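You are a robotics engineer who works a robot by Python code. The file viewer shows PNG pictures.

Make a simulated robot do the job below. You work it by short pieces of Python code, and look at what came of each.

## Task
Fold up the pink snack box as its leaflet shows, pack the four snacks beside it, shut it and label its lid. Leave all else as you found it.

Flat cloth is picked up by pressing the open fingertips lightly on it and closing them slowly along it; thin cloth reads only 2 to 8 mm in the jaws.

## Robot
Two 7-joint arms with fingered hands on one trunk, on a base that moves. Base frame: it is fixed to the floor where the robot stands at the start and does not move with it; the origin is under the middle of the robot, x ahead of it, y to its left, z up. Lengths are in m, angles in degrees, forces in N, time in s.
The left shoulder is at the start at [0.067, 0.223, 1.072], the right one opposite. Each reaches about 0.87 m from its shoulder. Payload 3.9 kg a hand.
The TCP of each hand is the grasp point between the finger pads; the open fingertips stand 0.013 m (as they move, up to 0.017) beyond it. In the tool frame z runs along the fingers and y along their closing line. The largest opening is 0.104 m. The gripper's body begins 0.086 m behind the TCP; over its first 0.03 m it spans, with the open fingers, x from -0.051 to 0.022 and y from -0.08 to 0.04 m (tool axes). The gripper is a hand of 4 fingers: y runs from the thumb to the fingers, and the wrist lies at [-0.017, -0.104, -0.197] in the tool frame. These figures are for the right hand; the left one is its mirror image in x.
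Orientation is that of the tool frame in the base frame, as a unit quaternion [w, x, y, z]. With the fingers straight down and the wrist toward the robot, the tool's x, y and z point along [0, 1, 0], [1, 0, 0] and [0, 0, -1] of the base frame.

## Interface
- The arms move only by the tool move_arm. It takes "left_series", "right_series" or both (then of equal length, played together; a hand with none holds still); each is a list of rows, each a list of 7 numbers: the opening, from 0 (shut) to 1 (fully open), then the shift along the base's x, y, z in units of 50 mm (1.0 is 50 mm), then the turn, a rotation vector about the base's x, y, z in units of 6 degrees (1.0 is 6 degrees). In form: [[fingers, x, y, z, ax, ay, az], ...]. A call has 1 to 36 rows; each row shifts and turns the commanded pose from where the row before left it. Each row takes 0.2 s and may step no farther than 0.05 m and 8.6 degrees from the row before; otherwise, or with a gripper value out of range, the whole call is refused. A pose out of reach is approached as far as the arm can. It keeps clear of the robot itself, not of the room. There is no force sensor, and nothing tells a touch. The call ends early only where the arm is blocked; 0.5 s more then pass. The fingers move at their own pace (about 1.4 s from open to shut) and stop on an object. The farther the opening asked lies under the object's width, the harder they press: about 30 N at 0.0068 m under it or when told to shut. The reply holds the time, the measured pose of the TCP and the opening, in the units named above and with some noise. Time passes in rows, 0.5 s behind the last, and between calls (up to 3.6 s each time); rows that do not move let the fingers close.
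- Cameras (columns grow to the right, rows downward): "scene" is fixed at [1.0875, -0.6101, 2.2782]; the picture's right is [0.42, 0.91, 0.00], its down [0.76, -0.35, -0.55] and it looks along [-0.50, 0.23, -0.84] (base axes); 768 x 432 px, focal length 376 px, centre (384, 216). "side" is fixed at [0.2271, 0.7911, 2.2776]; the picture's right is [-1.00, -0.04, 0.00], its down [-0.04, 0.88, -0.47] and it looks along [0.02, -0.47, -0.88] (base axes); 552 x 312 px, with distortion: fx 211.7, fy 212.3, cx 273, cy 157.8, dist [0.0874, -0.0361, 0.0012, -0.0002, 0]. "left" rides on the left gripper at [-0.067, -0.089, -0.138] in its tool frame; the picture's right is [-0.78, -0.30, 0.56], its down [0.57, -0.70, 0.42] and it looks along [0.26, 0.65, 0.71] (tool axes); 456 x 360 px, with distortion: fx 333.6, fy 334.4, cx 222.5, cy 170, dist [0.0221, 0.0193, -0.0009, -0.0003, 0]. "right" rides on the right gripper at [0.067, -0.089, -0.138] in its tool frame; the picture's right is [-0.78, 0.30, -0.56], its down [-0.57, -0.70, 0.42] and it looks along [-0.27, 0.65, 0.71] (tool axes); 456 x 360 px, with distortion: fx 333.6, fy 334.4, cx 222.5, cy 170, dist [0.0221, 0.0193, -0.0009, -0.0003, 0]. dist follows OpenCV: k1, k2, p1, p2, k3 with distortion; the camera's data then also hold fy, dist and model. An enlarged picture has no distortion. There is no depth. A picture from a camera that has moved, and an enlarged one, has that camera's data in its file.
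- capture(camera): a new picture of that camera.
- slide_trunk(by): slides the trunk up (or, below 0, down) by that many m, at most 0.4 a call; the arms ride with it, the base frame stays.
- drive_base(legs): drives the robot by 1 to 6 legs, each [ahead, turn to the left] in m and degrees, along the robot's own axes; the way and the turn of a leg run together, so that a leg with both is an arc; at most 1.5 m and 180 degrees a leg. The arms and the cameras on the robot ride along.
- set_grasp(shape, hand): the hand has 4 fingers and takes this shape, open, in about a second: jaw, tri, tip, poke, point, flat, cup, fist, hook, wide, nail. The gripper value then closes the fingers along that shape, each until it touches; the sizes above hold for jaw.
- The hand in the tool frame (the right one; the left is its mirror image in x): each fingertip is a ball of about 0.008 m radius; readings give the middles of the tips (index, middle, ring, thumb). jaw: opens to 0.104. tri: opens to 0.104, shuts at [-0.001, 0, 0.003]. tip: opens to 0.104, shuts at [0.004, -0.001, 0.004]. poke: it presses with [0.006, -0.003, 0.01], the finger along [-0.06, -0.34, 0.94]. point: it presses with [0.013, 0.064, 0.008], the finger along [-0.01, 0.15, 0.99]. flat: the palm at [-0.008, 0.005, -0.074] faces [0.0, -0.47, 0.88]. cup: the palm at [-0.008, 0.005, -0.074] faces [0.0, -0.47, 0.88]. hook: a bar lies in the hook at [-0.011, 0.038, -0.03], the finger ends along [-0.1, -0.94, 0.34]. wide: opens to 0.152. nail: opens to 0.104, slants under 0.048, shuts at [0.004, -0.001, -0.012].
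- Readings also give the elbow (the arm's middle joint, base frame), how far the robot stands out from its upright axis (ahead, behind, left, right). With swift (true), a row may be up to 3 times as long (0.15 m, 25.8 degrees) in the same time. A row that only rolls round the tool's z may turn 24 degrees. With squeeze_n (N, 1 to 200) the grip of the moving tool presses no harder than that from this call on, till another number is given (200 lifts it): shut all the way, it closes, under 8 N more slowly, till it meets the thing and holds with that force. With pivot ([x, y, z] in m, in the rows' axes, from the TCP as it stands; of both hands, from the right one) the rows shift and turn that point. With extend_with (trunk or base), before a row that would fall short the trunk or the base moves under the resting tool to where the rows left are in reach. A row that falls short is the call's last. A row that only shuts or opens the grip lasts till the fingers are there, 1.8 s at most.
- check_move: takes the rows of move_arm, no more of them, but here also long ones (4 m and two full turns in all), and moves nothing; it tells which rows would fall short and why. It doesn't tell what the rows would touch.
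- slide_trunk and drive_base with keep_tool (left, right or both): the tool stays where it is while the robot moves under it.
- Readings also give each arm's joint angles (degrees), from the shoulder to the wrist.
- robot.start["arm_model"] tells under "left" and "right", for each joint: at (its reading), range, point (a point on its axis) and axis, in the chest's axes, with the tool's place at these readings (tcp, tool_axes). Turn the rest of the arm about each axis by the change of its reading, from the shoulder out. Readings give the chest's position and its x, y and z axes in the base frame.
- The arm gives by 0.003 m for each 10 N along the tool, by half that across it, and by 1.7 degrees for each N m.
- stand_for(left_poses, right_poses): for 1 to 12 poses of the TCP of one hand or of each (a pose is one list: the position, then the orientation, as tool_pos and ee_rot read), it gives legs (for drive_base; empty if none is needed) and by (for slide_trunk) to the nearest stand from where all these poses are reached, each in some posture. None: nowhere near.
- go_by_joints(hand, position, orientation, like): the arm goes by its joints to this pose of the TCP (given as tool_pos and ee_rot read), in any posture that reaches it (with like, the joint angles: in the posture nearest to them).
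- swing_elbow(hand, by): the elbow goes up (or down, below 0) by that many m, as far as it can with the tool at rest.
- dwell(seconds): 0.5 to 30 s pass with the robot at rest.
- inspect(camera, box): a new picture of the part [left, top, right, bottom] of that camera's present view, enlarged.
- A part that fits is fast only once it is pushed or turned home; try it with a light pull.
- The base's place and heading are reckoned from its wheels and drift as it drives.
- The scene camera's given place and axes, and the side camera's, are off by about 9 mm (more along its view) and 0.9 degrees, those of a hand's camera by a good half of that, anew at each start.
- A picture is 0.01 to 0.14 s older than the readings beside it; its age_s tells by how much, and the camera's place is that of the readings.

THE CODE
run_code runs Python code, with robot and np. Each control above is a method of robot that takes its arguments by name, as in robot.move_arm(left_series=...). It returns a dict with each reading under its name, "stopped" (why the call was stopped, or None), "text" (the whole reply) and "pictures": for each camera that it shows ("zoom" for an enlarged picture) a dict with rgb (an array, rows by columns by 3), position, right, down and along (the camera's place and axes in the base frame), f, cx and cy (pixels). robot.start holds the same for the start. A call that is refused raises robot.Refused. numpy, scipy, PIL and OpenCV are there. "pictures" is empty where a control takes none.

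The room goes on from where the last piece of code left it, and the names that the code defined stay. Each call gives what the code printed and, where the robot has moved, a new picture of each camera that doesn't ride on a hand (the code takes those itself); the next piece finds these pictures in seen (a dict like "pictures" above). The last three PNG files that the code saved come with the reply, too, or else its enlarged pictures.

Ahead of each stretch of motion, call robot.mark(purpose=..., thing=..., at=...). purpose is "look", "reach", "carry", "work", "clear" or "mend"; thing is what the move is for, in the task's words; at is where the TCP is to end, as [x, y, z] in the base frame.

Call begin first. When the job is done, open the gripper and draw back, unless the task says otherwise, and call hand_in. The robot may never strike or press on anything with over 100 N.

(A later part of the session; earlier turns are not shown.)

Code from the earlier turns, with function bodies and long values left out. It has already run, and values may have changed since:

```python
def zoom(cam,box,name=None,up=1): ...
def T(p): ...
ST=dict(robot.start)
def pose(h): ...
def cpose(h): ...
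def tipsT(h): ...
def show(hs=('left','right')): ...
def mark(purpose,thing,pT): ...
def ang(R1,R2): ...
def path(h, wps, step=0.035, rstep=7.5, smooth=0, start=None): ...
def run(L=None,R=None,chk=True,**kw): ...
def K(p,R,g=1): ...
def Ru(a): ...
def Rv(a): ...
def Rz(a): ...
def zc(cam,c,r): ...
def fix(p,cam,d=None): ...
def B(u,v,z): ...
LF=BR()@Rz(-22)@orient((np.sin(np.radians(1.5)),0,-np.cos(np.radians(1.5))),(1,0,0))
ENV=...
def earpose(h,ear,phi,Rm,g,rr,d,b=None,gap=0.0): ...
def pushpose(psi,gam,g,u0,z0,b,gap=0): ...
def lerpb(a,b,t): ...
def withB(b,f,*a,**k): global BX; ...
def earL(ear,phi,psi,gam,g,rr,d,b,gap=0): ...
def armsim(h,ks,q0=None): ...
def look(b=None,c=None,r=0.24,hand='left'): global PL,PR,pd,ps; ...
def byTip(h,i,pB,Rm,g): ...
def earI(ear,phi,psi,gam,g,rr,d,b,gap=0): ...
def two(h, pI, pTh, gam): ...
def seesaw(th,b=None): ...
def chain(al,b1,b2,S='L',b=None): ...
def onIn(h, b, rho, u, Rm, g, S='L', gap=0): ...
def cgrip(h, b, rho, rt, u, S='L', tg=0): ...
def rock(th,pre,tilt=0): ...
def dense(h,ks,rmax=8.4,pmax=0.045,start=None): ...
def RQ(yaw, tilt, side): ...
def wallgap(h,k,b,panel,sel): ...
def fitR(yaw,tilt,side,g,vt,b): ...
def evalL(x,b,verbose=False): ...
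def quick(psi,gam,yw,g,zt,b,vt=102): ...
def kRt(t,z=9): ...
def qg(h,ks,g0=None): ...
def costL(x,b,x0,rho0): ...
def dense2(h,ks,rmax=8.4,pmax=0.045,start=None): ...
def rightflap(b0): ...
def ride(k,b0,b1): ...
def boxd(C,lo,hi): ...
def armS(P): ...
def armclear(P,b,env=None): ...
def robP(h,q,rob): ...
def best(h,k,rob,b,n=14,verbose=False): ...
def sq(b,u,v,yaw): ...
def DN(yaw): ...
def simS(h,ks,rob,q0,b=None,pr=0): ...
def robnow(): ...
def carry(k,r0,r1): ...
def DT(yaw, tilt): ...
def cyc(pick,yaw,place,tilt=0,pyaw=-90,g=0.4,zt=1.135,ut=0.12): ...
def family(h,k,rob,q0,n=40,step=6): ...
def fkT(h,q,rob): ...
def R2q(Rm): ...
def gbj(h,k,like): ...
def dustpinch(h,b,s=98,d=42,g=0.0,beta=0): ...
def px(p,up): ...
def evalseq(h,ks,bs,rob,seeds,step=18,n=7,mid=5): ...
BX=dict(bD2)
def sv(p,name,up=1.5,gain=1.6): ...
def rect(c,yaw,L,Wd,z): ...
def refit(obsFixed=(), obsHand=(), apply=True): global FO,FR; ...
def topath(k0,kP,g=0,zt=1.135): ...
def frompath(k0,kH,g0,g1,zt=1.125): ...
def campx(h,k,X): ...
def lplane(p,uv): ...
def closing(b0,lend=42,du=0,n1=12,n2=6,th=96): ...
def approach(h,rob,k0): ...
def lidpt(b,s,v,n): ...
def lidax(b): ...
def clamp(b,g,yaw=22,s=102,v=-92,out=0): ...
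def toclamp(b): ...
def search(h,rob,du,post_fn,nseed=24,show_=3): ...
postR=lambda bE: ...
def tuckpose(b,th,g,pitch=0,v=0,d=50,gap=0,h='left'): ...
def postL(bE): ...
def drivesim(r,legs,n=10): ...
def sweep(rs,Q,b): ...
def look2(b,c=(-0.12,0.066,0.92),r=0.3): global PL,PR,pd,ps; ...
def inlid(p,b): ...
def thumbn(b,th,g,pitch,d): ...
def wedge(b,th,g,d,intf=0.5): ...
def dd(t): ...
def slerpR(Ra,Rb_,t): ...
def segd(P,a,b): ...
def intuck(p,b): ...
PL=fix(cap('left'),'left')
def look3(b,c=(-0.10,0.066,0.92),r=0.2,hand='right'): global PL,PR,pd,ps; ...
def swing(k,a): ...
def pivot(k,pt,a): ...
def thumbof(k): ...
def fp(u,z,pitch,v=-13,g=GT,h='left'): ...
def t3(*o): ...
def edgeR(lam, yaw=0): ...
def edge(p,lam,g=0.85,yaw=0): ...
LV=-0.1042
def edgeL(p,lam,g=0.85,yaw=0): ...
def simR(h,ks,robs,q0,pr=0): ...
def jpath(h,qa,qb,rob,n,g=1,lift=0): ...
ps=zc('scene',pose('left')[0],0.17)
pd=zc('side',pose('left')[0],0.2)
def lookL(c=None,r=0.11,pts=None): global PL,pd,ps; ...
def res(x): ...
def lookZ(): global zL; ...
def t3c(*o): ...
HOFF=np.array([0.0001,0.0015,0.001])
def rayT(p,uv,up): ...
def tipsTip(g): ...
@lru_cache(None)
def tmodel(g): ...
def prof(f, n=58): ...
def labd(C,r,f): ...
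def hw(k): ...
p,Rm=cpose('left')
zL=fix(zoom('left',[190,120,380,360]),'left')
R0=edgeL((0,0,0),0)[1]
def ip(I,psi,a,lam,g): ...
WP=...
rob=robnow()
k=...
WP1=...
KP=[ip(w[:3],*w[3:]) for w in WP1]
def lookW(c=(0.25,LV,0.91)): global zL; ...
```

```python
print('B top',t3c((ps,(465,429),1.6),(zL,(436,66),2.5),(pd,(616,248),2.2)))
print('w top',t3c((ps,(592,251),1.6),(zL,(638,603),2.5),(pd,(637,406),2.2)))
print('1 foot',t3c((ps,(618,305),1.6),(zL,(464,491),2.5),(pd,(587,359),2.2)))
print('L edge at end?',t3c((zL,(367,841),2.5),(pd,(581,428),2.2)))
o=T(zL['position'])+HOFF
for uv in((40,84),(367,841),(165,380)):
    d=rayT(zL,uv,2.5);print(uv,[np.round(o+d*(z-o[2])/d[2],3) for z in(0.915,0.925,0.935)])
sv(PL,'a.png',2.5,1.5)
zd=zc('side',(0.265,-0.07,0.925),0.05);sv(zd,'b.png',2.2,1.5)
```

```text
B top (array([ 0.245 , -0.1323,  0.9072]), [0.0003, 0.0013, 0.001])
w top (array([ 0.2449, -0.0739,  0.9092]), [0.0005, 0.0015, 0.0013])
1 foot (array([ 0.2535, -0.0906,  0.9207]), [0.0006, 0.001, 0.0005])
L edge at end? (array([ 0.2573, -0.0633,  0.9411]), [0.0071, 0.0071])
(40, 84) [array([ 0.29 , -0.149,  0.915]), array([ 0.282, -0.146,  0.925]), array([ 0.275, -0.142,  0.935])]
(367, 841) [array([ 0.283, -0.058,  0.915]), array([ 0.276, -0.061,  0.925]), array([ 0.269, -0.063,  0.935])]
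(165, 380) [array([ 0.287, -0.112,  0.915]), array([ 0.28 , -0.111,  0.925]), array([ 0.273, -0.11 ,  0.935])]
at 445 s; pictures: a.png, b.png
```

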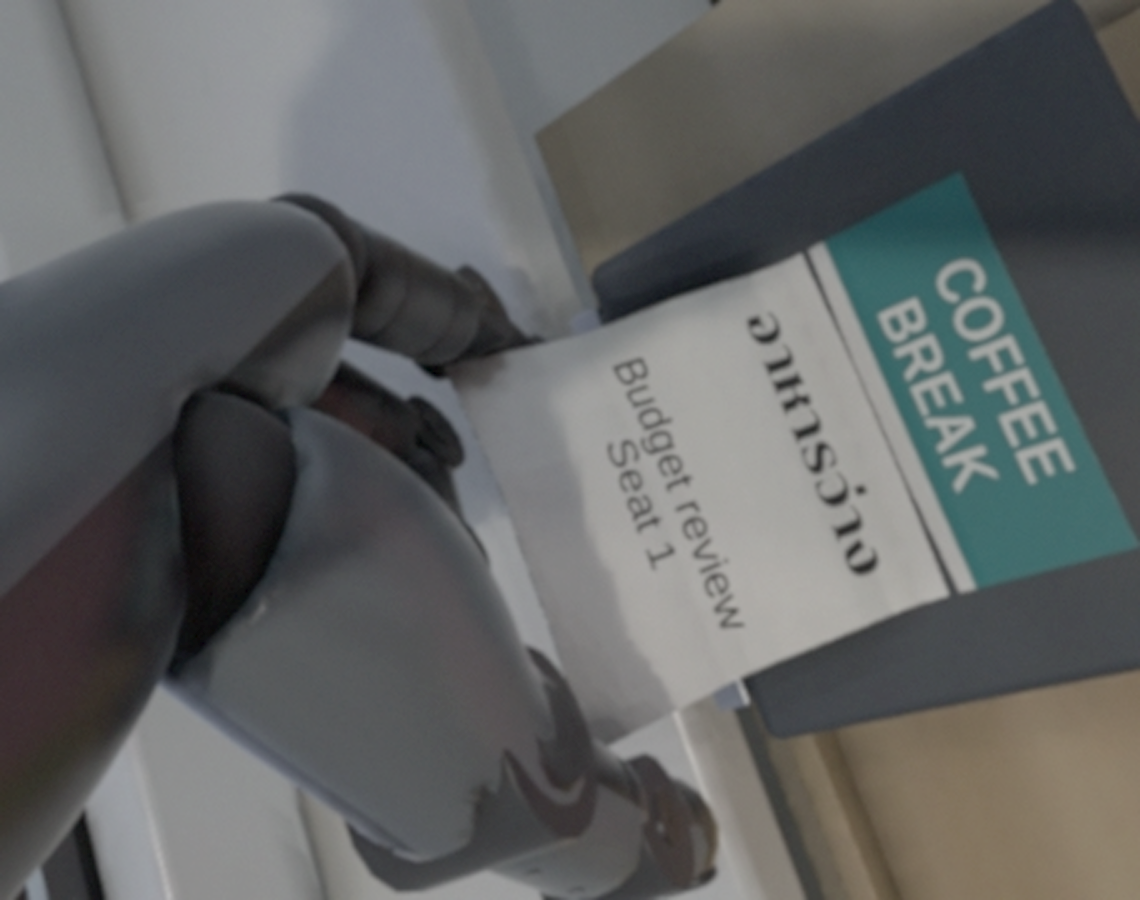

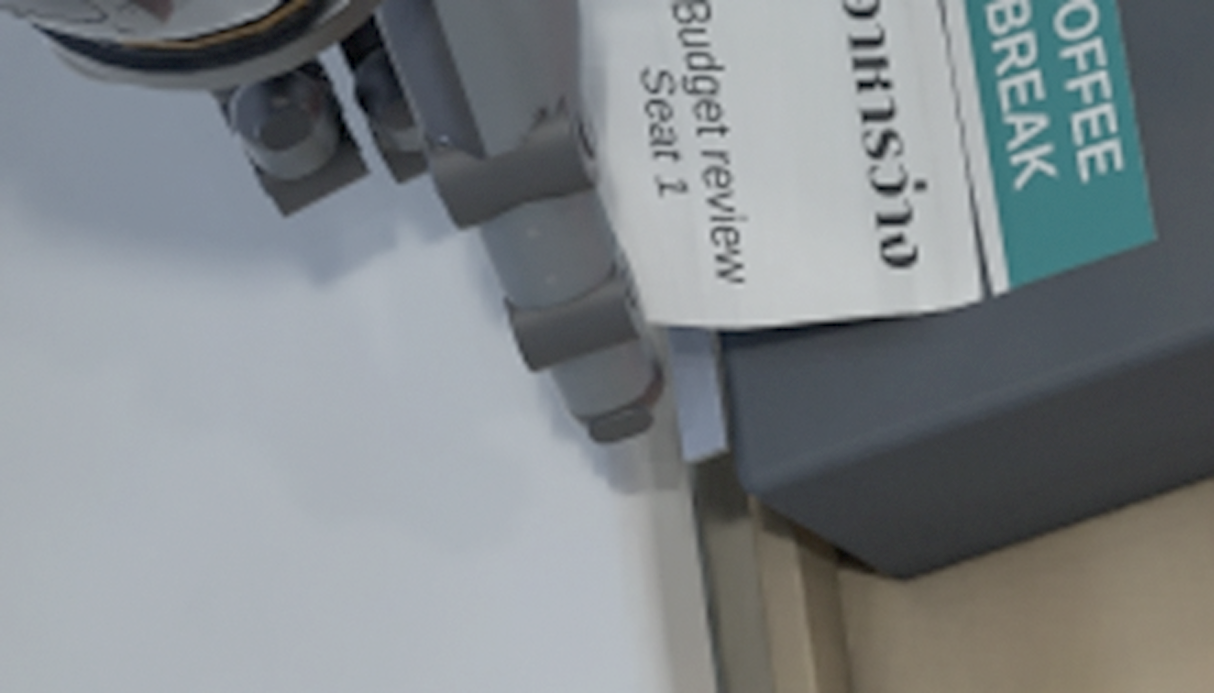

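```python
print(np.round(prof(1.38)[[36,39,44,-1]],4))
WP2=[]
for t in np.linspace(0,1,13)[1:]:
    s=min(1,t*2.2)
    WP2.append((0.272-0.003*s,-0.128+0.010*s+0.0135*t,0.901+0.015*s,7+93*t,28-1*t,8*(1-t),0.70-0.24*t))
KP=[ip(w[:3],*w[3:]) for w in WP2]
for w,k in zip(WP2,KP):
    C,r,N=hw(k);d,Q=labd(C,r,1.38)
    e={nm:int(1000*d[np.char.startswith(N,nm)].min()) for nm in('idx','thumb','mid','ring')}
    m=np.char.startswith(N,'idx');f=next((f for f in np.arange(1.7,0,-0.02) if labd(C[m],r[m],f)[0].min()<0),0)
    print(np.round(w,3),e,'f %.2f'%f,np.round(C[N=='thumbtip'][0],3))
o=simS('left',KP,robnow(),ST['left_joint angles'],BX,pr=4)
```

```text
[[0.2448 0.903 ]
 [0.2489 0.9074]
 [0.2551 0.9152]
 [0.2709 0.9358]]
[ 0.271 -0.125  0.904 14.75  27.917  7.333  0.68 ] {'idx': -2, 'thumb': 19, 'mid': 8, 'ring': 28} f 1.56 [ 0.248 -0.052  0.945]
[ 0.271 -0.122  0.906 22.5   27.833  6.667  0.66 ] {'idx': -4, 'thumb': 25, 'mid': 8, 'ring': 27} f 1.54 [ 0.239 -0.054  0.947]
[ 0.27  -0.119  0.909 30.25  27.75   6.     0.64 ] {'idx': -2, 'thumb': 31, 'mid': 10, 'ring': 27} f 1.44 [ 0.231 -0.057  0.948]
[ 0.27  -0.116  0.912 38.    27.667  5.333  0.62 ] {'idx': 0, 'thumb': 37, 'mid': 11, 'ring': 27} f 1.38 [ 0.224 -0.061  0.95 ]
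[ 0.269 -0.113  0.915 45.75  27.583  4.667  0.6  ] {'idx': 1, 'thumb': 42, 'mid': 12, 'ring': 27} f 1.34 [ 0.218 -0.066  0.952]
[ 0.269 -0.111  0.916 53.5   27.5    4.     0.58 ] {'idx': 2, 'thumb': 46, 'mid': 12, 'ring': 26} f 1.30 [ 0.214 -0.072  0.952]
[ 0.269 -0.11   0.916 61.25  27.417  3.333  0.56 ] {'idx': 2, 'thumb': 48, 'mid': 11, 'ring': 24} f 1.28 [ 0.211 -0.079  0.951]
[ 0.269 -0.109  0.916 69.    27.333  2.667  0.54 ] {'idx': 2, 'thumb': 49, 'mid': 10, 'ring': 22} f 1.28 [ 0.209 -0.086  0.95 ]
[ 0.269 -0.108  0.916 76.75  27.25   2.     0.52 ] {'idx': 2, 'thumb': 49, 'mid': 9, 'ring': 20} f 1.28 [ 0.208 -0.093  0.949]
[ 0.269 -0.107  0.916 84.5   27.167  1.333  0.5  ] {'idx': 2, 'thumb': 48, 'mid': 8, 'ring': 17} f 1.28 [ 0.209 -0.1    0.948]
[ 0.269 -0.106  0.916 92.25  27.083  0.667  0.48 ] {'idx': 2, 'thumb': 46, 'mid': 7, 'ring': 15} f 1.28 [ 0.21  -0.106  0.947]
[  0.269  -0.105   0.916 100.     27.      0.      0.46 ] {'idx': 2, 'thumb': 44, 'mid': 5, 'ring': 12} f 1.28 [ 0.212 -0.112  0.946]
0 [ 0.27 -0.09  0.93] [ 11  54  35  62  34 -91 -42] e0.000 m24 110 frame/fore [-0.09 -0.    1.08]
4 [ 0.25 -0.09  0.94] [ 13  51  38  63  24 -96 -14] e0.000 m19 115 frame/fore [-0.09 -0.01  1.08]
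8 [ 0.24 -0.1   0.94] [ 16  49  41  61  16 -99  14] e0.000 m15 115 frame/fore [-0.09 -0.03  1.07]
11 [ 0.24 -0.1   0.93] [  19   47   44   61    9 -101   35] e0.000 m13 117 frame/fore [-0.1  -0.04  1.07]
at 445 s; pictures: none, as the robot has not moved
```

```python
WP2=[]
for t in np.linspace(0,1,13)[1:]:
    s=min(1,t*2.2);sv_=min(1,t*1.6)**1.3
    WP2.append((0.272-0.003*s,-0.128+0.010*sv_+0.0135*t,0.901+0.015*s,7+93*t,28-1*t,8*(1-t),0.70-0.24*t))
KP=qg('left',[ip(w[:3],*w[3:]) for w in WP2])
mark('mend','label',KP[-1][0])
run(dense2('left',KP),None)
show();print(ST['left_fingertips'])
lookW();sv(PL,'c.png',2.5,1.5)
```

```text
t 448.2 stopped None robot [0.1266, 0.1708, -47.9] chest [0.1276, 0.1749, 1.2323]
left tip p [ 0.2417 -0.1022  0.9334] err mm [ 0.1  0.5 -0.4] rot err [-0.3 -0.5  0.3] w 0.049 q [18.4, 46.6, 44.9, 61.3, 8.9, -101.1, 34.6] elb [-0.1  -0.05  1.07]
   tips [[269.4, -103.9, 915.2], [255.7, -89.9, 976.6], [251.2, -70.2, 986.2], [211.8, -111.4, 945.9]]
right tip p [-0.5841 -0.5158  0.7825] err mm [ 1.3  0.3 -0.2] rot err [0.1 0.1 0.1] w 0.0779 q [19.7, 66.8, -53.9, 97.7, 122.0, -33.7, 36.4] elb [-0.96 -0.35  1.11]
   tips [[-562.1, -551.3, 756.7], [-626.5, -535.0, 790.3], [-644.4, -528.5, 781.5], [-594.3, -480.3, 815.4]]
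[[-0.0101, 0.0314, 0.0043], [0.0098, -0.0039, -0.0459], [0.0304, -0.0068, -0.0542], [0.0, -0.0335, 0.0027]]
at 448 s; pictures: scene, side, a.png, b.png, c.png
```

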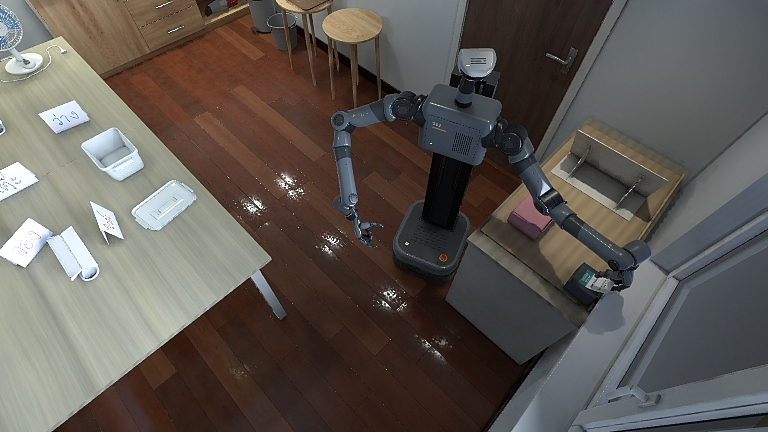

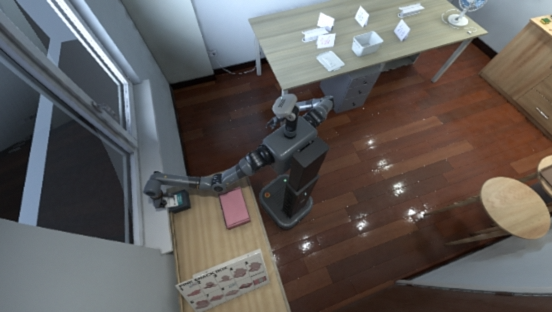

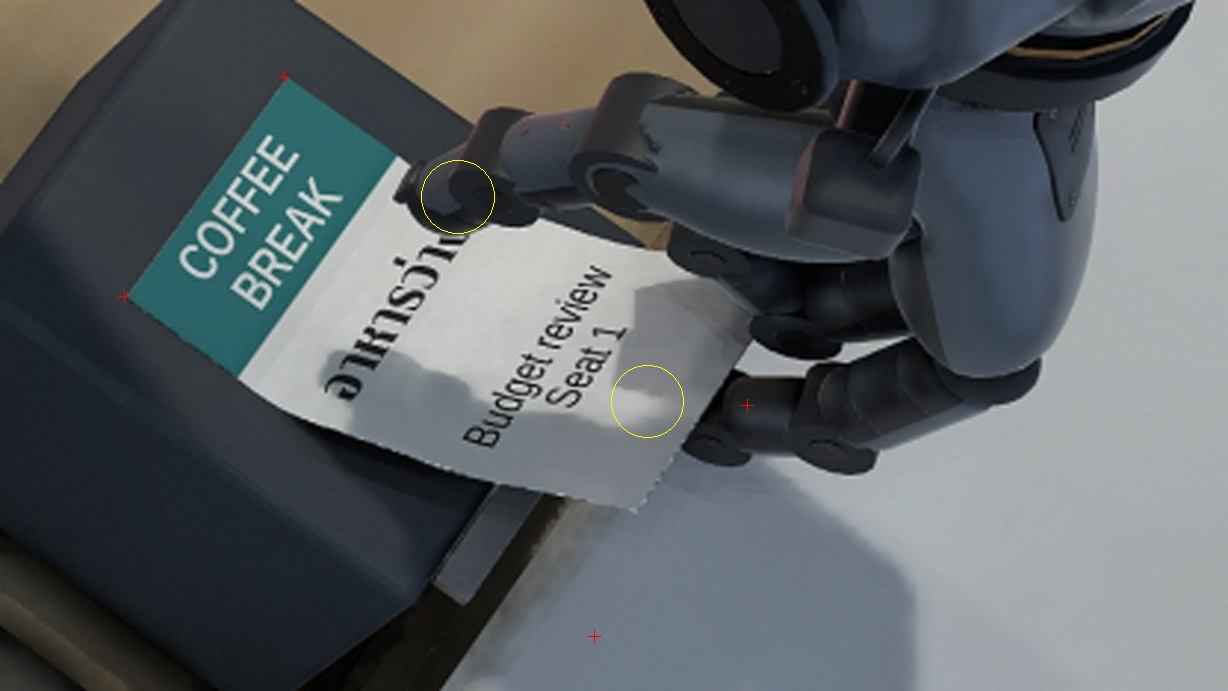

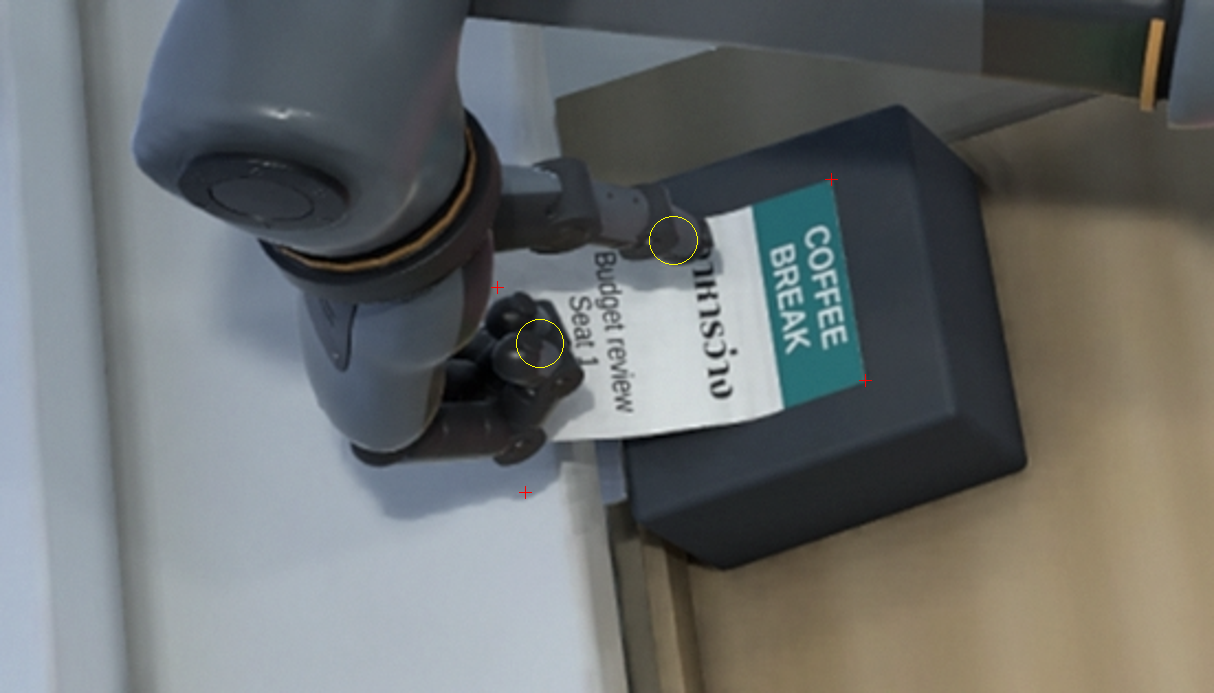

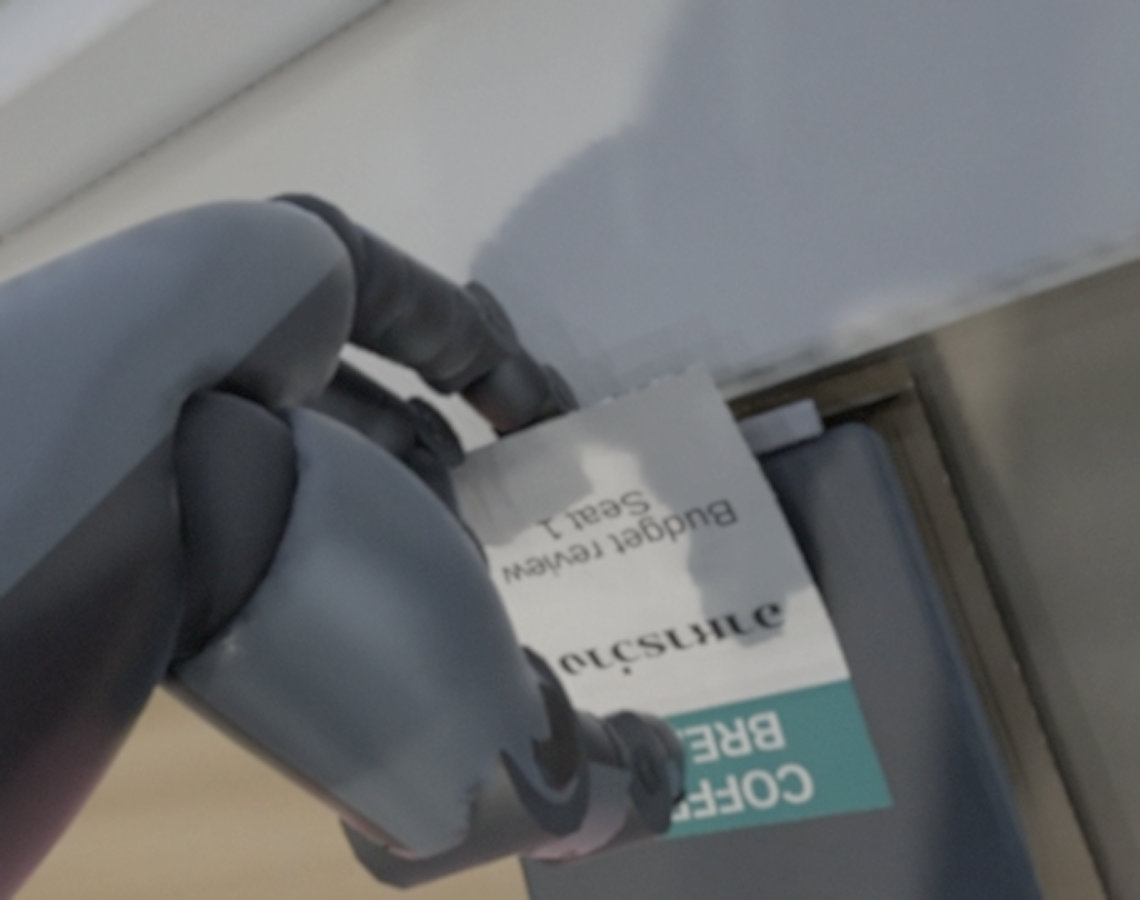

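```python
print('corner R',t3c((ps,(634,512),1.6),(PL,(702,365),2.5)))
GS=[0.36,0.26,0.16,0.06,0.0,0.0,0.0,0.0,0.0];GP=[0.44,0.36,0.26,0.16,0.07,0.0,0.0,0.0,0.0]
KP=[]
for i,(g,gp) in enumerate(zip(GS,GP)):
    t=min(1,(i+1)/6);k=ip((0.269-0.005*t,-0.1052,0.916+0.002*t),100+2*t,27,0,gp);KP.append(K(k[0],k[1],g))
simS('left',KP,robnow(),ST['left_joint angles'],BX,pr=8)
mark('work','label',KP[-1][0])
run(KP,None,squeeze_n=15)
show();print(ST['left_fingertips'])
lookW();zL=fix(zoom('left',[160,120,388,300]),'left');sv(zL,'c.png',2.5,1.6)
```

```text
corner R (array([ 0.277 , -0.1399,  0.9285]), [0.0003, 0.0003])
0 [ 0.24 -0.1   0.93] [  19   47   44   60    9 -101   35] e0.000 m13 117 frame/fore [-0.1  -0.04  1.07]
8 [ 0.26 -0.1   0.93] [ 21  50  43  53   9 -98  36] e0.000 m17 102 frame/fore [-0.09 -0.05  1.08]
t 450.5 stopped None robot [0.1266, 0.1708, -47.9] chest [0.1276, 0.175, 1.2323]
left tip p [ 0.2576 -0.0999  0.9244] err mm [ 0.7  0.6 -1.1] rot err [ 0.1 -0.1 -0.3] w 0.0 q [20.9, 49.8, 43.1, 53.0, 9.4, -97.3, 35.4] elb [-0.09 -0.05  1.08]
   tips [[261.5, -105.4, 917.3], [270.7, -86.3, 966.8], [266.2, -68.2, 977.3], [249.1, -102.5, 923.7]]
right tip p [-0.5841 -0.5158  0.7826] err mm [ 1.3  0.3 -0.1] rot err [0.1 0.1 0.1] w 0.0779 q [19.7, 66.8, -53.9, 97.7, 122.0, -33.7, 36.4] elb [-0.96 -0.35  1.11]
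   tips [[-562.1, -551.3, 756.8], [-626.5, -535.0, 790.4], [-644.4, -528.5, 781.6], [-594.3, -480.3, 815.5]]
[[-0.0067, 0.0049, 0.0051], [0.0112, -0.004, -0.0449], [0.0304, -0.0073, -0.0539], [0.0001, -0.0076, 0.0046]]
at 450 s; pictures: scene, side, a.png, b.png, c.png
```

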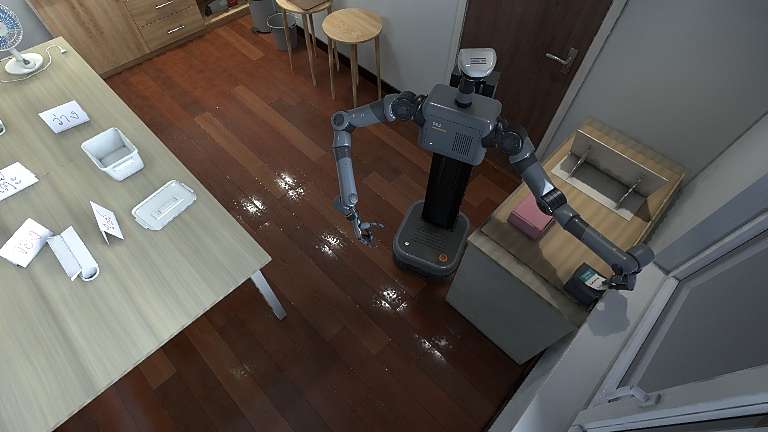

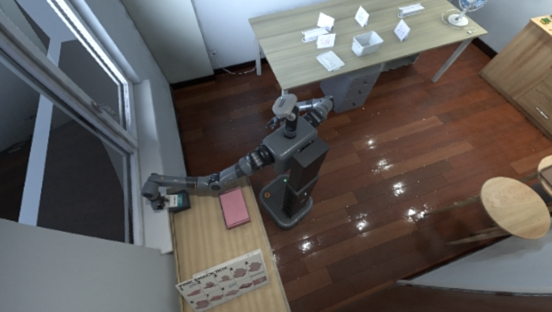

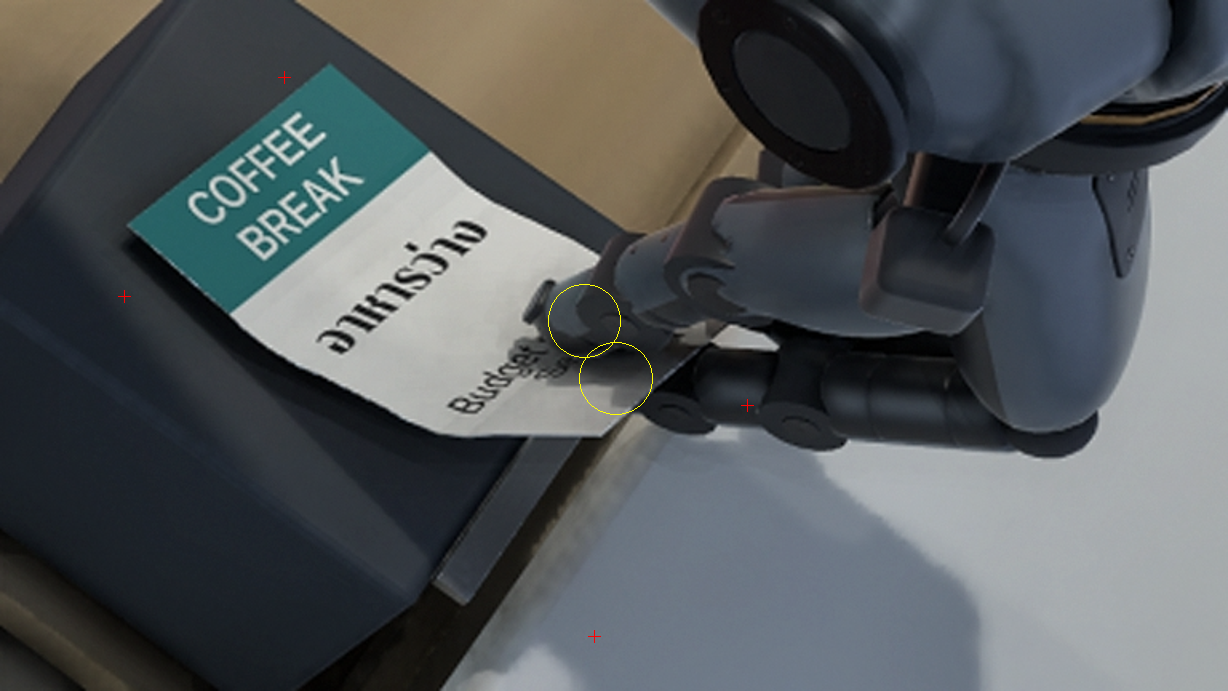

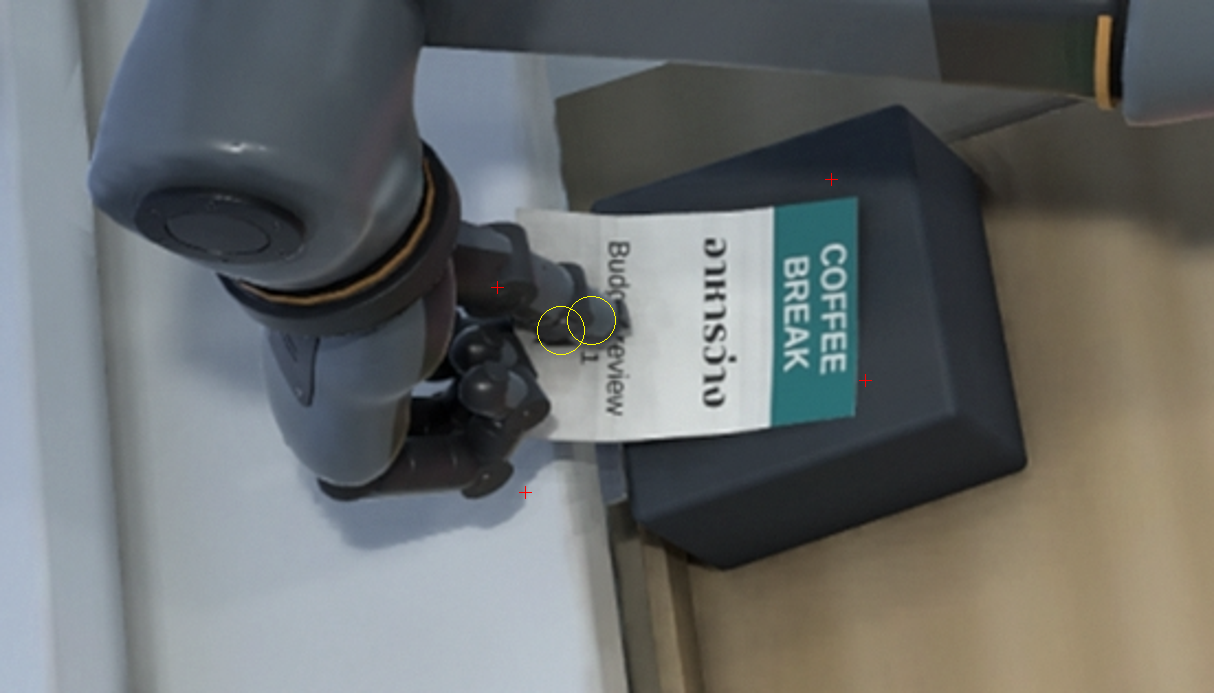

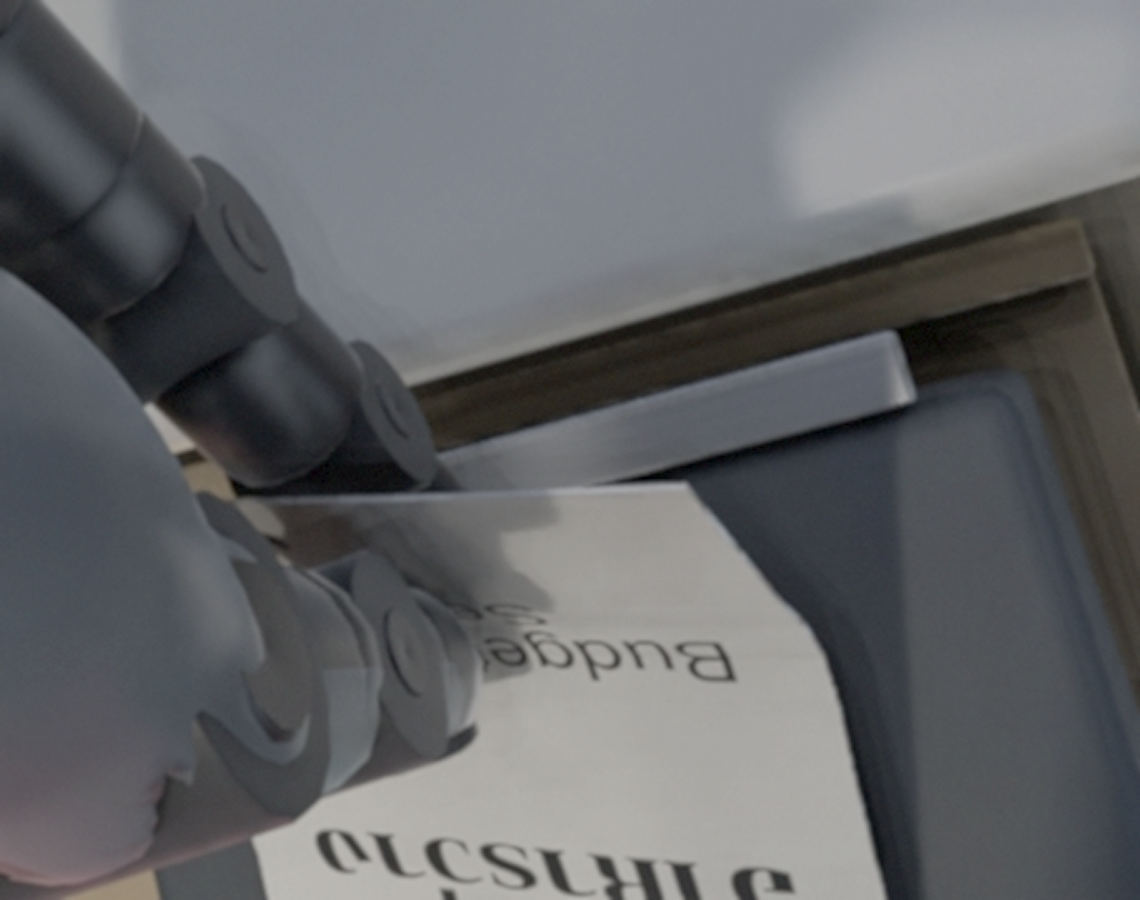

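```python
p,Rm=cpose('left');PIN=np.array([-0.0033,-0.0013,0.0048])
def pin(P,Rm,g=0.0): return K(np.array(P)-Rm@PIN,Rm,g)
P0=p+Rm@PIN;print(P0)
k=pin(P0+[-0.035,0.008,0.075],Rz(13)@Rm)
ks=path('left',[pin(P0+[-0.004,0,0.02],Rz(3)@Rm),k],step=0.022,smooth=1)
simS('left',ks,robnow(),ST['left_joint angles'],BX,pr=3)
mark('carry','label',k[0])
run(ks,None)
show();print(ST['left_fingertips'])
lookL(c=(0.2,LV,0.96));sv(PL,'c.png',2.5,1.5)
```

```text
[ 0.2547 -0.1045  0.9217]
0 [ 0.25 -0.1   0.95] [  21   49   44   57    8 -102   38] e0.000 m13 108 frame/fore [-0.09 -0.05  1.08]
3 [ 0.22 -0.09  1.  ] [  20   47   49   71    4 -115   46] e0.000 m0 129 lid/elbow [-0.1  -0.05  1.07]
t 451.9 stopped None robot [0.1266, 0.1708, -47.9] chest [0.1279, 0.175, 1.2323]
left tip p [ 0.2208 -0.092   0.9994] err mm [-0.2  0.1 -1.1] rot err [ 0.2 -0.1 -0.1] w 0.0 q [19.9, 46.6, 48.8, 70.6, 3.5, -114.4, 45.6] elb [-0.1  -0.05  1.07]
   tips [[223.9, -97.6, 996.0], [236.6, -73.1, 1051.6], [228.1, -57.2, 1060.1], [213.6, -94.4, 999.6]]
right tip p [-0.585  -0.5152  0.7818] err mm [ 0.5  0.9 -0.9] rot err [-0.   0.1  0.1] w 0.0779 q [19.7, 66.8, -53.9, 97.7, 122.0, -33.7, 36.4] elb [-0.96 -0.35  1.11]
   tips [[-562.9, -550.8, 756.1], [-627.3, -534.5, 789.7], [-645.2, -528.0, 780.8], [-595.2, -479.7, 814.6]]
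[[-0.0066, 0.0012, 0.0028], [0.011, -0.0024, -0.0566], [0.0294, -0.0051, -0.0637], [0.0016, -0.0067, 0.0032]]
at 452 s; pictures: scene, side, a.png, b.png, c.png
```

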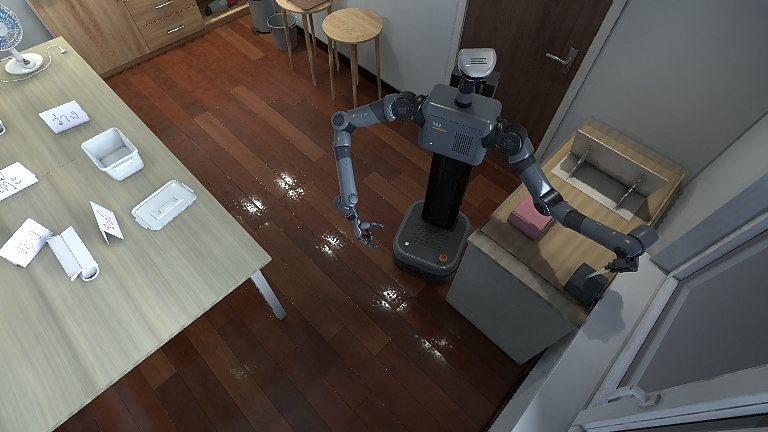

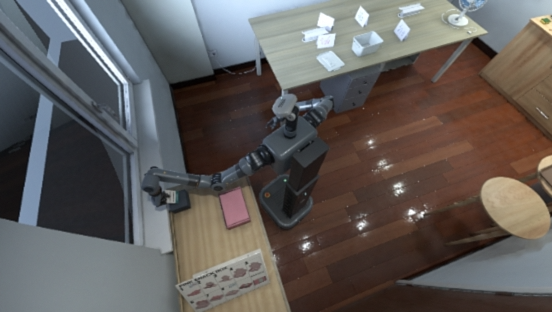

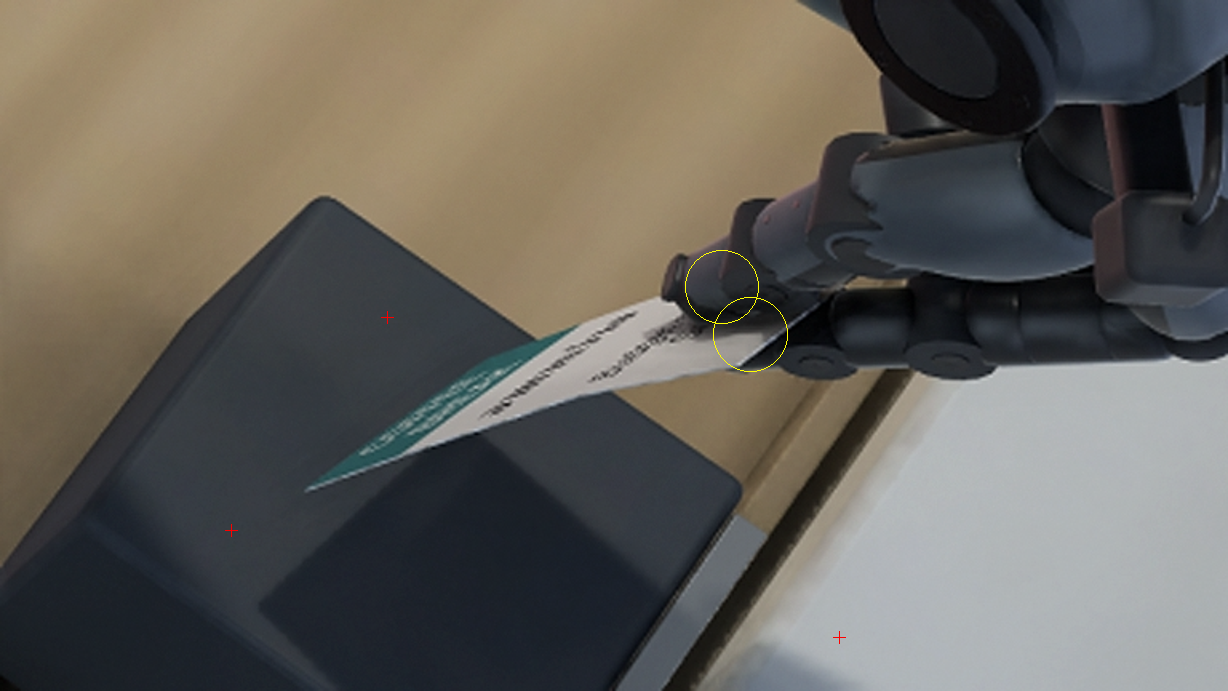

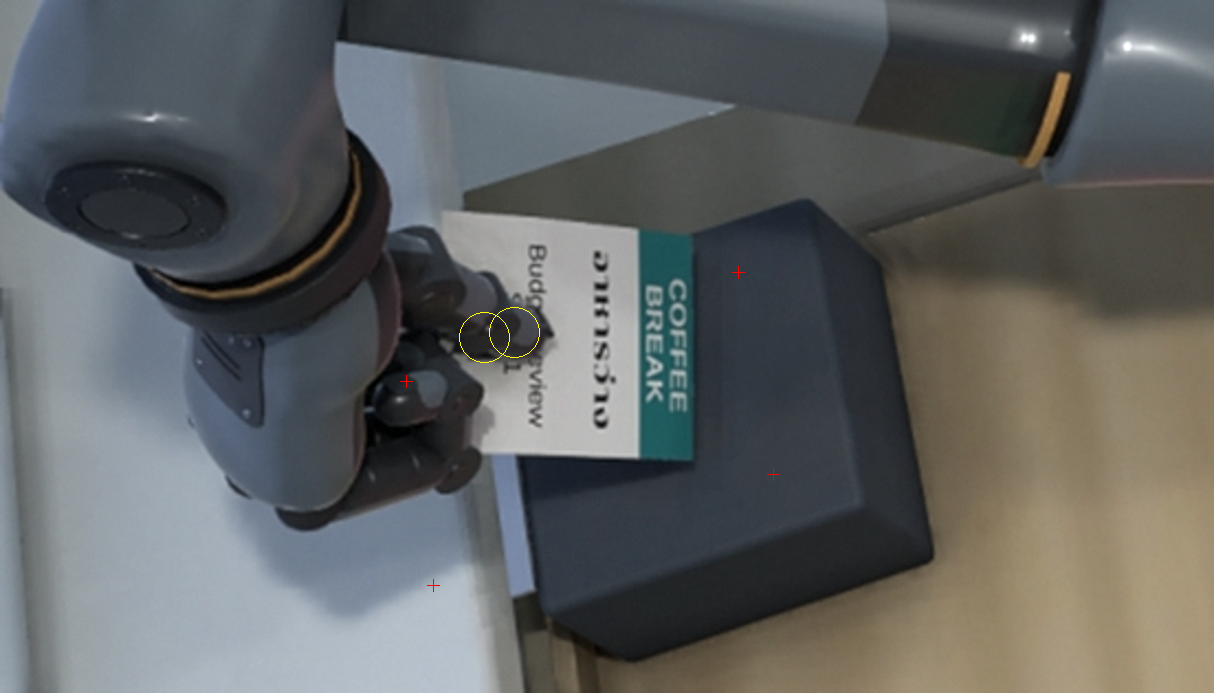

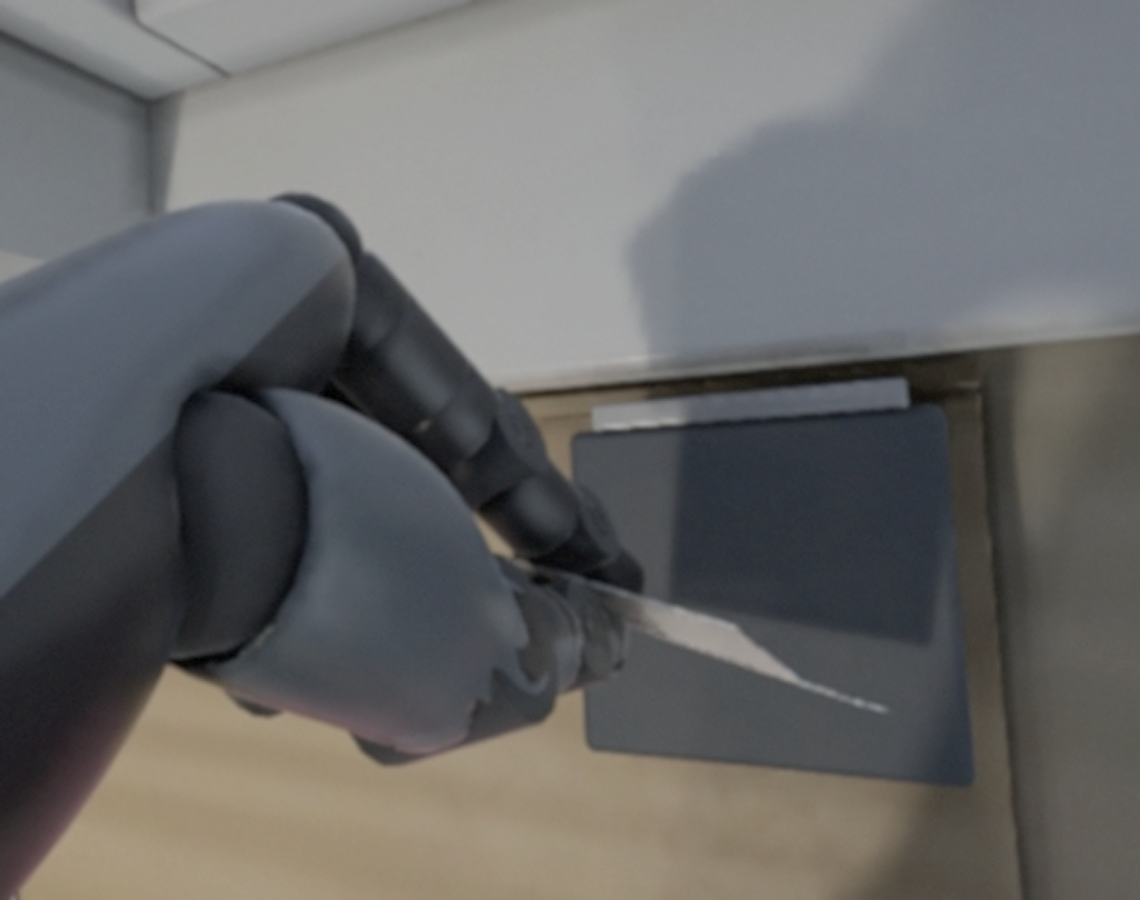

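```python
fR=t3c((ps,(305,491),1.6),(pd,(693,236),2.2),(PL,(887,711),2.5));fL=t3((ps,(487,360),1.6),(pd,(692,460),2.2));nR=t3c((ps,(738,366),1.6),(pd,(443,211),2.2),(PL,(735,624),2.5))
tL=t3((ps,(575,327),1.6),(pd,(640,458),2.2));tR=t3((ps,(408,454),1.6),(pd,(639,229),2.2))
for n,x in(('fR',fR),('fL',fL),('nR',nR),('tL',tL),('tR',tR)): print(n,x)
e1=nR[0]-fR[0];e2=fL[0]-fR[0];n=np.cross(e1,e2);n/=np.linalg.norm(n)
print(np.linalg.norm(e1),np.linalg.norm(e2),'along',e1/np.linalg.norm(e1),'across',e2/np.linalg.norm(e2),'normal',n)
p,Rm=pose('left');print('tool',Rm.T@(e1/np.linalg.norm(e1)),Rm.T@(e2/np.linalg.norm(e2)),Rm.T@n)
t=np.array(tipsT('left'));pc=(t[0]+t[3])/2+HOFF;print('pinch in label',(pc-fR[0])@e1/np.linalg.norm(e1),(pc-fR[0])@e2/np.linalg.norm(e2),(pc-fR[0])@n)
```

```text
fR (array([ 0.1807, -0.1445,  0.9197]), [0.0008, 0.0012, 0.0016])
fL (array([ 0.1972, -0.0734,  0.9035]), [0.0001, 0.0001])
nR (array([ 0.2212, -0.1298,  1.0254]), [0.0004, 0.001, 0.0013])
tL (array([ 0.2051, -0.0698,  0.9278]), [0.0004, 0.0004])
tR (array([ 0.1892, -0.1411,  0.9474]), [0.0009, 0.0009])
0.11414390040646073 0.07476563381661389 along [0.3548 0.1288 0.926 ] across [ 0.2207  0.951  -0.2167] normal [-0.9085  0.2812  0.309 ]
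tool [-0.0209 -0.0851 -0.9962] [ 0.6934  0.7166 -0.0759] [ 0.7203 -0.6923  0.044 ]
pinch in label 0.09323345929064186 0.038792364495562046 0.0038626486475680875
at 452 s; pictures: none, as the robot has not moved
```

```python
def setLF(A_,C_w,Rm):
    global LF
    a=Rm.T@A_;a/=np.linalg.norm(a);c=Rm.T@C_w;c-=a*(c@a);c/=np.linalg.norm(c);LF=np.c_[a,c,np.cross(a,c)]
setLF(e1,e2,Rm)
PIN=np.array([-0.0025,-0.0027,0.003])
def lab(P,sig,yaw=0.5,g=0.0): return pin(P,Rz(yaw)@Rv(-sig)@LF.T,g)
qL=np.array(ST['left_joint angles'],float);qR=np.array(ST['right_joint angles'],float)
rA=robnow();kc=(*cpose('left'),0.0)
for cz in(1.40,):
  rB=(*rA[:3],cz)
  o=simR('left',[kc]*6,[(*rA[:3],z) for z in np.linspace(rA[3],cz,6)],qL,pr=5)
  for kmid in(lab((0.02,0.03,1.02),62),lab(B(15,19,190),55)):
    print('mid',np.round(kmid[0],3),ang(kmid[1],kc[1]))
    o1=simS('left',path('left',[kmid],step=0.04),rB,o[-1][0],BX,pr=4)
    for turn in(45,65):
        rs2=drivesim(rB,[[-0.11,0],[0,turn]])
        o2=simR('left',[kmid]*len(rs2),rs2,o1[-1][0],pr=10)
        o3=simS('left',path('left',[lab(B(15,19,140),42),lab(B(36,19,92),28)],start=kmid),rs2[-1],o2[-1][0],BX,pr=3)
        print('R sweep',sweep(rs2,{'right':qR},BX),np.round(fkT('right',qR,rs2[-1])[0],3))
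```

```text
0 [ -0.57  -0.03 -69.92   1.23] [  20   47   49   71    3 -115   46] e0.000 m0 129 lid/elbow [-0.1  -0.05  1.07]
5 [ -0.57  -0.03 -69.92   1.4 ] [ 15  38  47  59   4 -93  49] e0.000 m22 138 frame/fore [-0.13 -0.04  1.2 ]
mid [0.021 0.034 1.022] 20.053141396267428
0 [ 0.19 -0.07  1.  ] [ 10  32  50  70   1 -99  50] e0.000 m15 166 frame/fore [-0.15 -0.03  1.18]
4 [0.05 0.01 1.02] [   5   11   62   99  -20 -114   41] e0.000 m0 184 lid/elbow [-0.25 -0.03  1.12]
5 [0.02 0.03 1.02] [   7    6   67  104  -28 -115   36] e0.000 m0 184 lid/elbow [-0.27 -0.05  1.12]
0 [ -0.57  -0.03 -69.92   1.4 ] [   7    6   67  104  -28 -115   36] e0.000 m0 184 lid/elbow [-0.27 -0.05  1.12]
10 [ -0.61   0.07 -69.92   1.4 ] [  18    9   60   92  -33 -115   45] e0.000 m0 204 lid/elbow [-0.28  0.    1.14]
20 [ -0.61   0.07 -24.92   1.4 ] [  47  -11   26   54  -39 -106   62] e0.000 m8 284 lid/elbow [-0.28  0.08  1.22]
0 [-0.01  0.04  1.01] [  44  -13   26   58  -40 -109   59] e0.000 m6 275 lid/elbow [-0.29  0.08  1.21]
3 [-0.09  0.08  0.97] [  33  -17   27   66  -41 -115   53] e0.000 m0 237 lid/fore [-0.34  0.09  1.18]
6 [-0.09  0.09  0.91] [  49   -2   38   22  -33 -108   58] e0.000 m6 168 lid/fore [-0.25  0.12  1.23]
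R sweep ((np.float64(0.09267845795541384), 'right CAB/ringtip[ -0.61   0.07 -24.92   1.4 ]'), np.float64(-0.295)) [-0.277 -0.279  0.95 ]
0 [ -0.57  -0.03 -69.92   1.4 ] [   7    6   67  104  -28 -115   36] e0.000 m0 184 lid/elbow [-0.27 -0.05  1.12]
10 [ -0.61   0.07 -69.92   1.4 ] [  18    9   60   92  -33 -115   45] e0.000 m0 204 lid/elbow [-0.28  0.    1.14]
20 [-0.61  0.07 -4.92  1.4 ] [ 80  -8 -95  11  89 -88  83] e0.007 m9 293 wall2/fore [-0.27  0.13  1.33]
0 [-0.01  0.04  1.01] [ 78 -10 -95   9  90 -90  81] e0.000 m7 294 wall2/fore [-0.27  0.13  1.32]
3 [-0.09  0.08  0.97] [  72  -14 -147    2  145  -95   73] e0.017 m0 237 lid/fore [-0.29  0.13  1.27]
6 [-0.09  0.09  0.91] [  65   -5  -87   14   90 -101   71] e0.046 m11 180 lid/fore [-0.28  0.16  1.27]
R sweep ((np.float64(0.06929552226569759), 'right BOARD/ring2[-0.61  0.07 -4.92  1.4 ]'), np.float64(-0.295)) [-0.177 -0.144  0.95 ]
mid [-0.115  0.089  1.006] 23.708581202923344
0 [ 0.19 -0.07  1.  ] [ 10  32  50  70   2 -99  49] e0.000 m16 166 frame/fore [-0.15 -0.03  1.18]
4 [ 0.05 -0.    1.  ] [  -4   14   54  100   -3 -114   48] e0.000 m0 186 lid/elbow [-0.25  0.01  1.12]
8 [-0.08  0.07  1.01] [   2  -10   72  118  -28 -115   27] e0.000 m0 211 lid/elbow [-0.35 -0.05  1.11]
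9 [-0.11  0.09  1.01] [   0  -14   74  122  -29 -115   25] e0.000 m0 220 lid/fore [-0.38 -0.04  1.11]
0 [ -0.57  -0.03 -69.92   1.4 ] [   0  -14   74  122  -29 -115   25] e0.000 m0 220 lid/fore [-0.38 -0.04  1.11]
10 [ -0.61   0.07 -69.92   1.4 ] [  15  -13   70  114  -42 -115   31] e0.000 m0 230 lid/fore [-0.39 -0.01  1.12]
20 [ -0.61   0.07 -24.92   1.4 ] [  22  -23   18   87  -46 -115   50] e0.006 m0 250 lid/fore [-0.39  0.09  1.16]
0 [-0.11  0.09  0.98] [  27  -23   26   78  -47 -115   49] e0.000 m0 242 lid/fore [-0.38  0.08  1.17]
3 [-0.09  0.09  0.91] [  49   -2   38   22  -32 -108   58] e0.000 m6 168 lid/fore [-0.25  0.12  1.23]
R sweep ((np.float64(0.09267845795541384), 'right CAB/ringtip[ -0.61   0.07 -24.92   1.4 ]'), np.float64(-0.295)) [-0.277 -0.279  0.95 ]
0 [ -0.57  -0.03 -69.92   1.4 ] [   0  -14   74  122  -29 -115   25] e0.000 m0 220 lid/fore [-0.38 -0.04  1.11]
10 [ -0.61   0.07 -69.92   1.4 ] [  15  -13   70  114  -42 -115   31] e0.000 m0 230 lid/fore [-0.39 -0.01  1.12]
20 [-0.61  0.07 -4.92  1.4 ] [  31  -23   -3   66  -33 -115   61] e0.006 m0 253 leaf/fore [-0.38  0.15  1.18]
0 [-0.11  0.09  0.98] [  36  -23    3   55  -30 -115   62] e0.000 m0 250 leaf/elbow [-0.36  0.14  1.2 ]
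3 [-0.09  0.09  0.91] [  65    3  -87   28   90 -102   78] e0.046 m13 180 lid/fore [-0.26  0.2   1.27]
R sweep ((np.float64(0.06929552226569759), 'right BOARD/ring2[-0.61  0.07 -4.92  1.4 ]'), np.float64(-0.295)) [-0.177 -0.144  0.95 ]
at 452 s; pictures: none, as the robot has not moved
```

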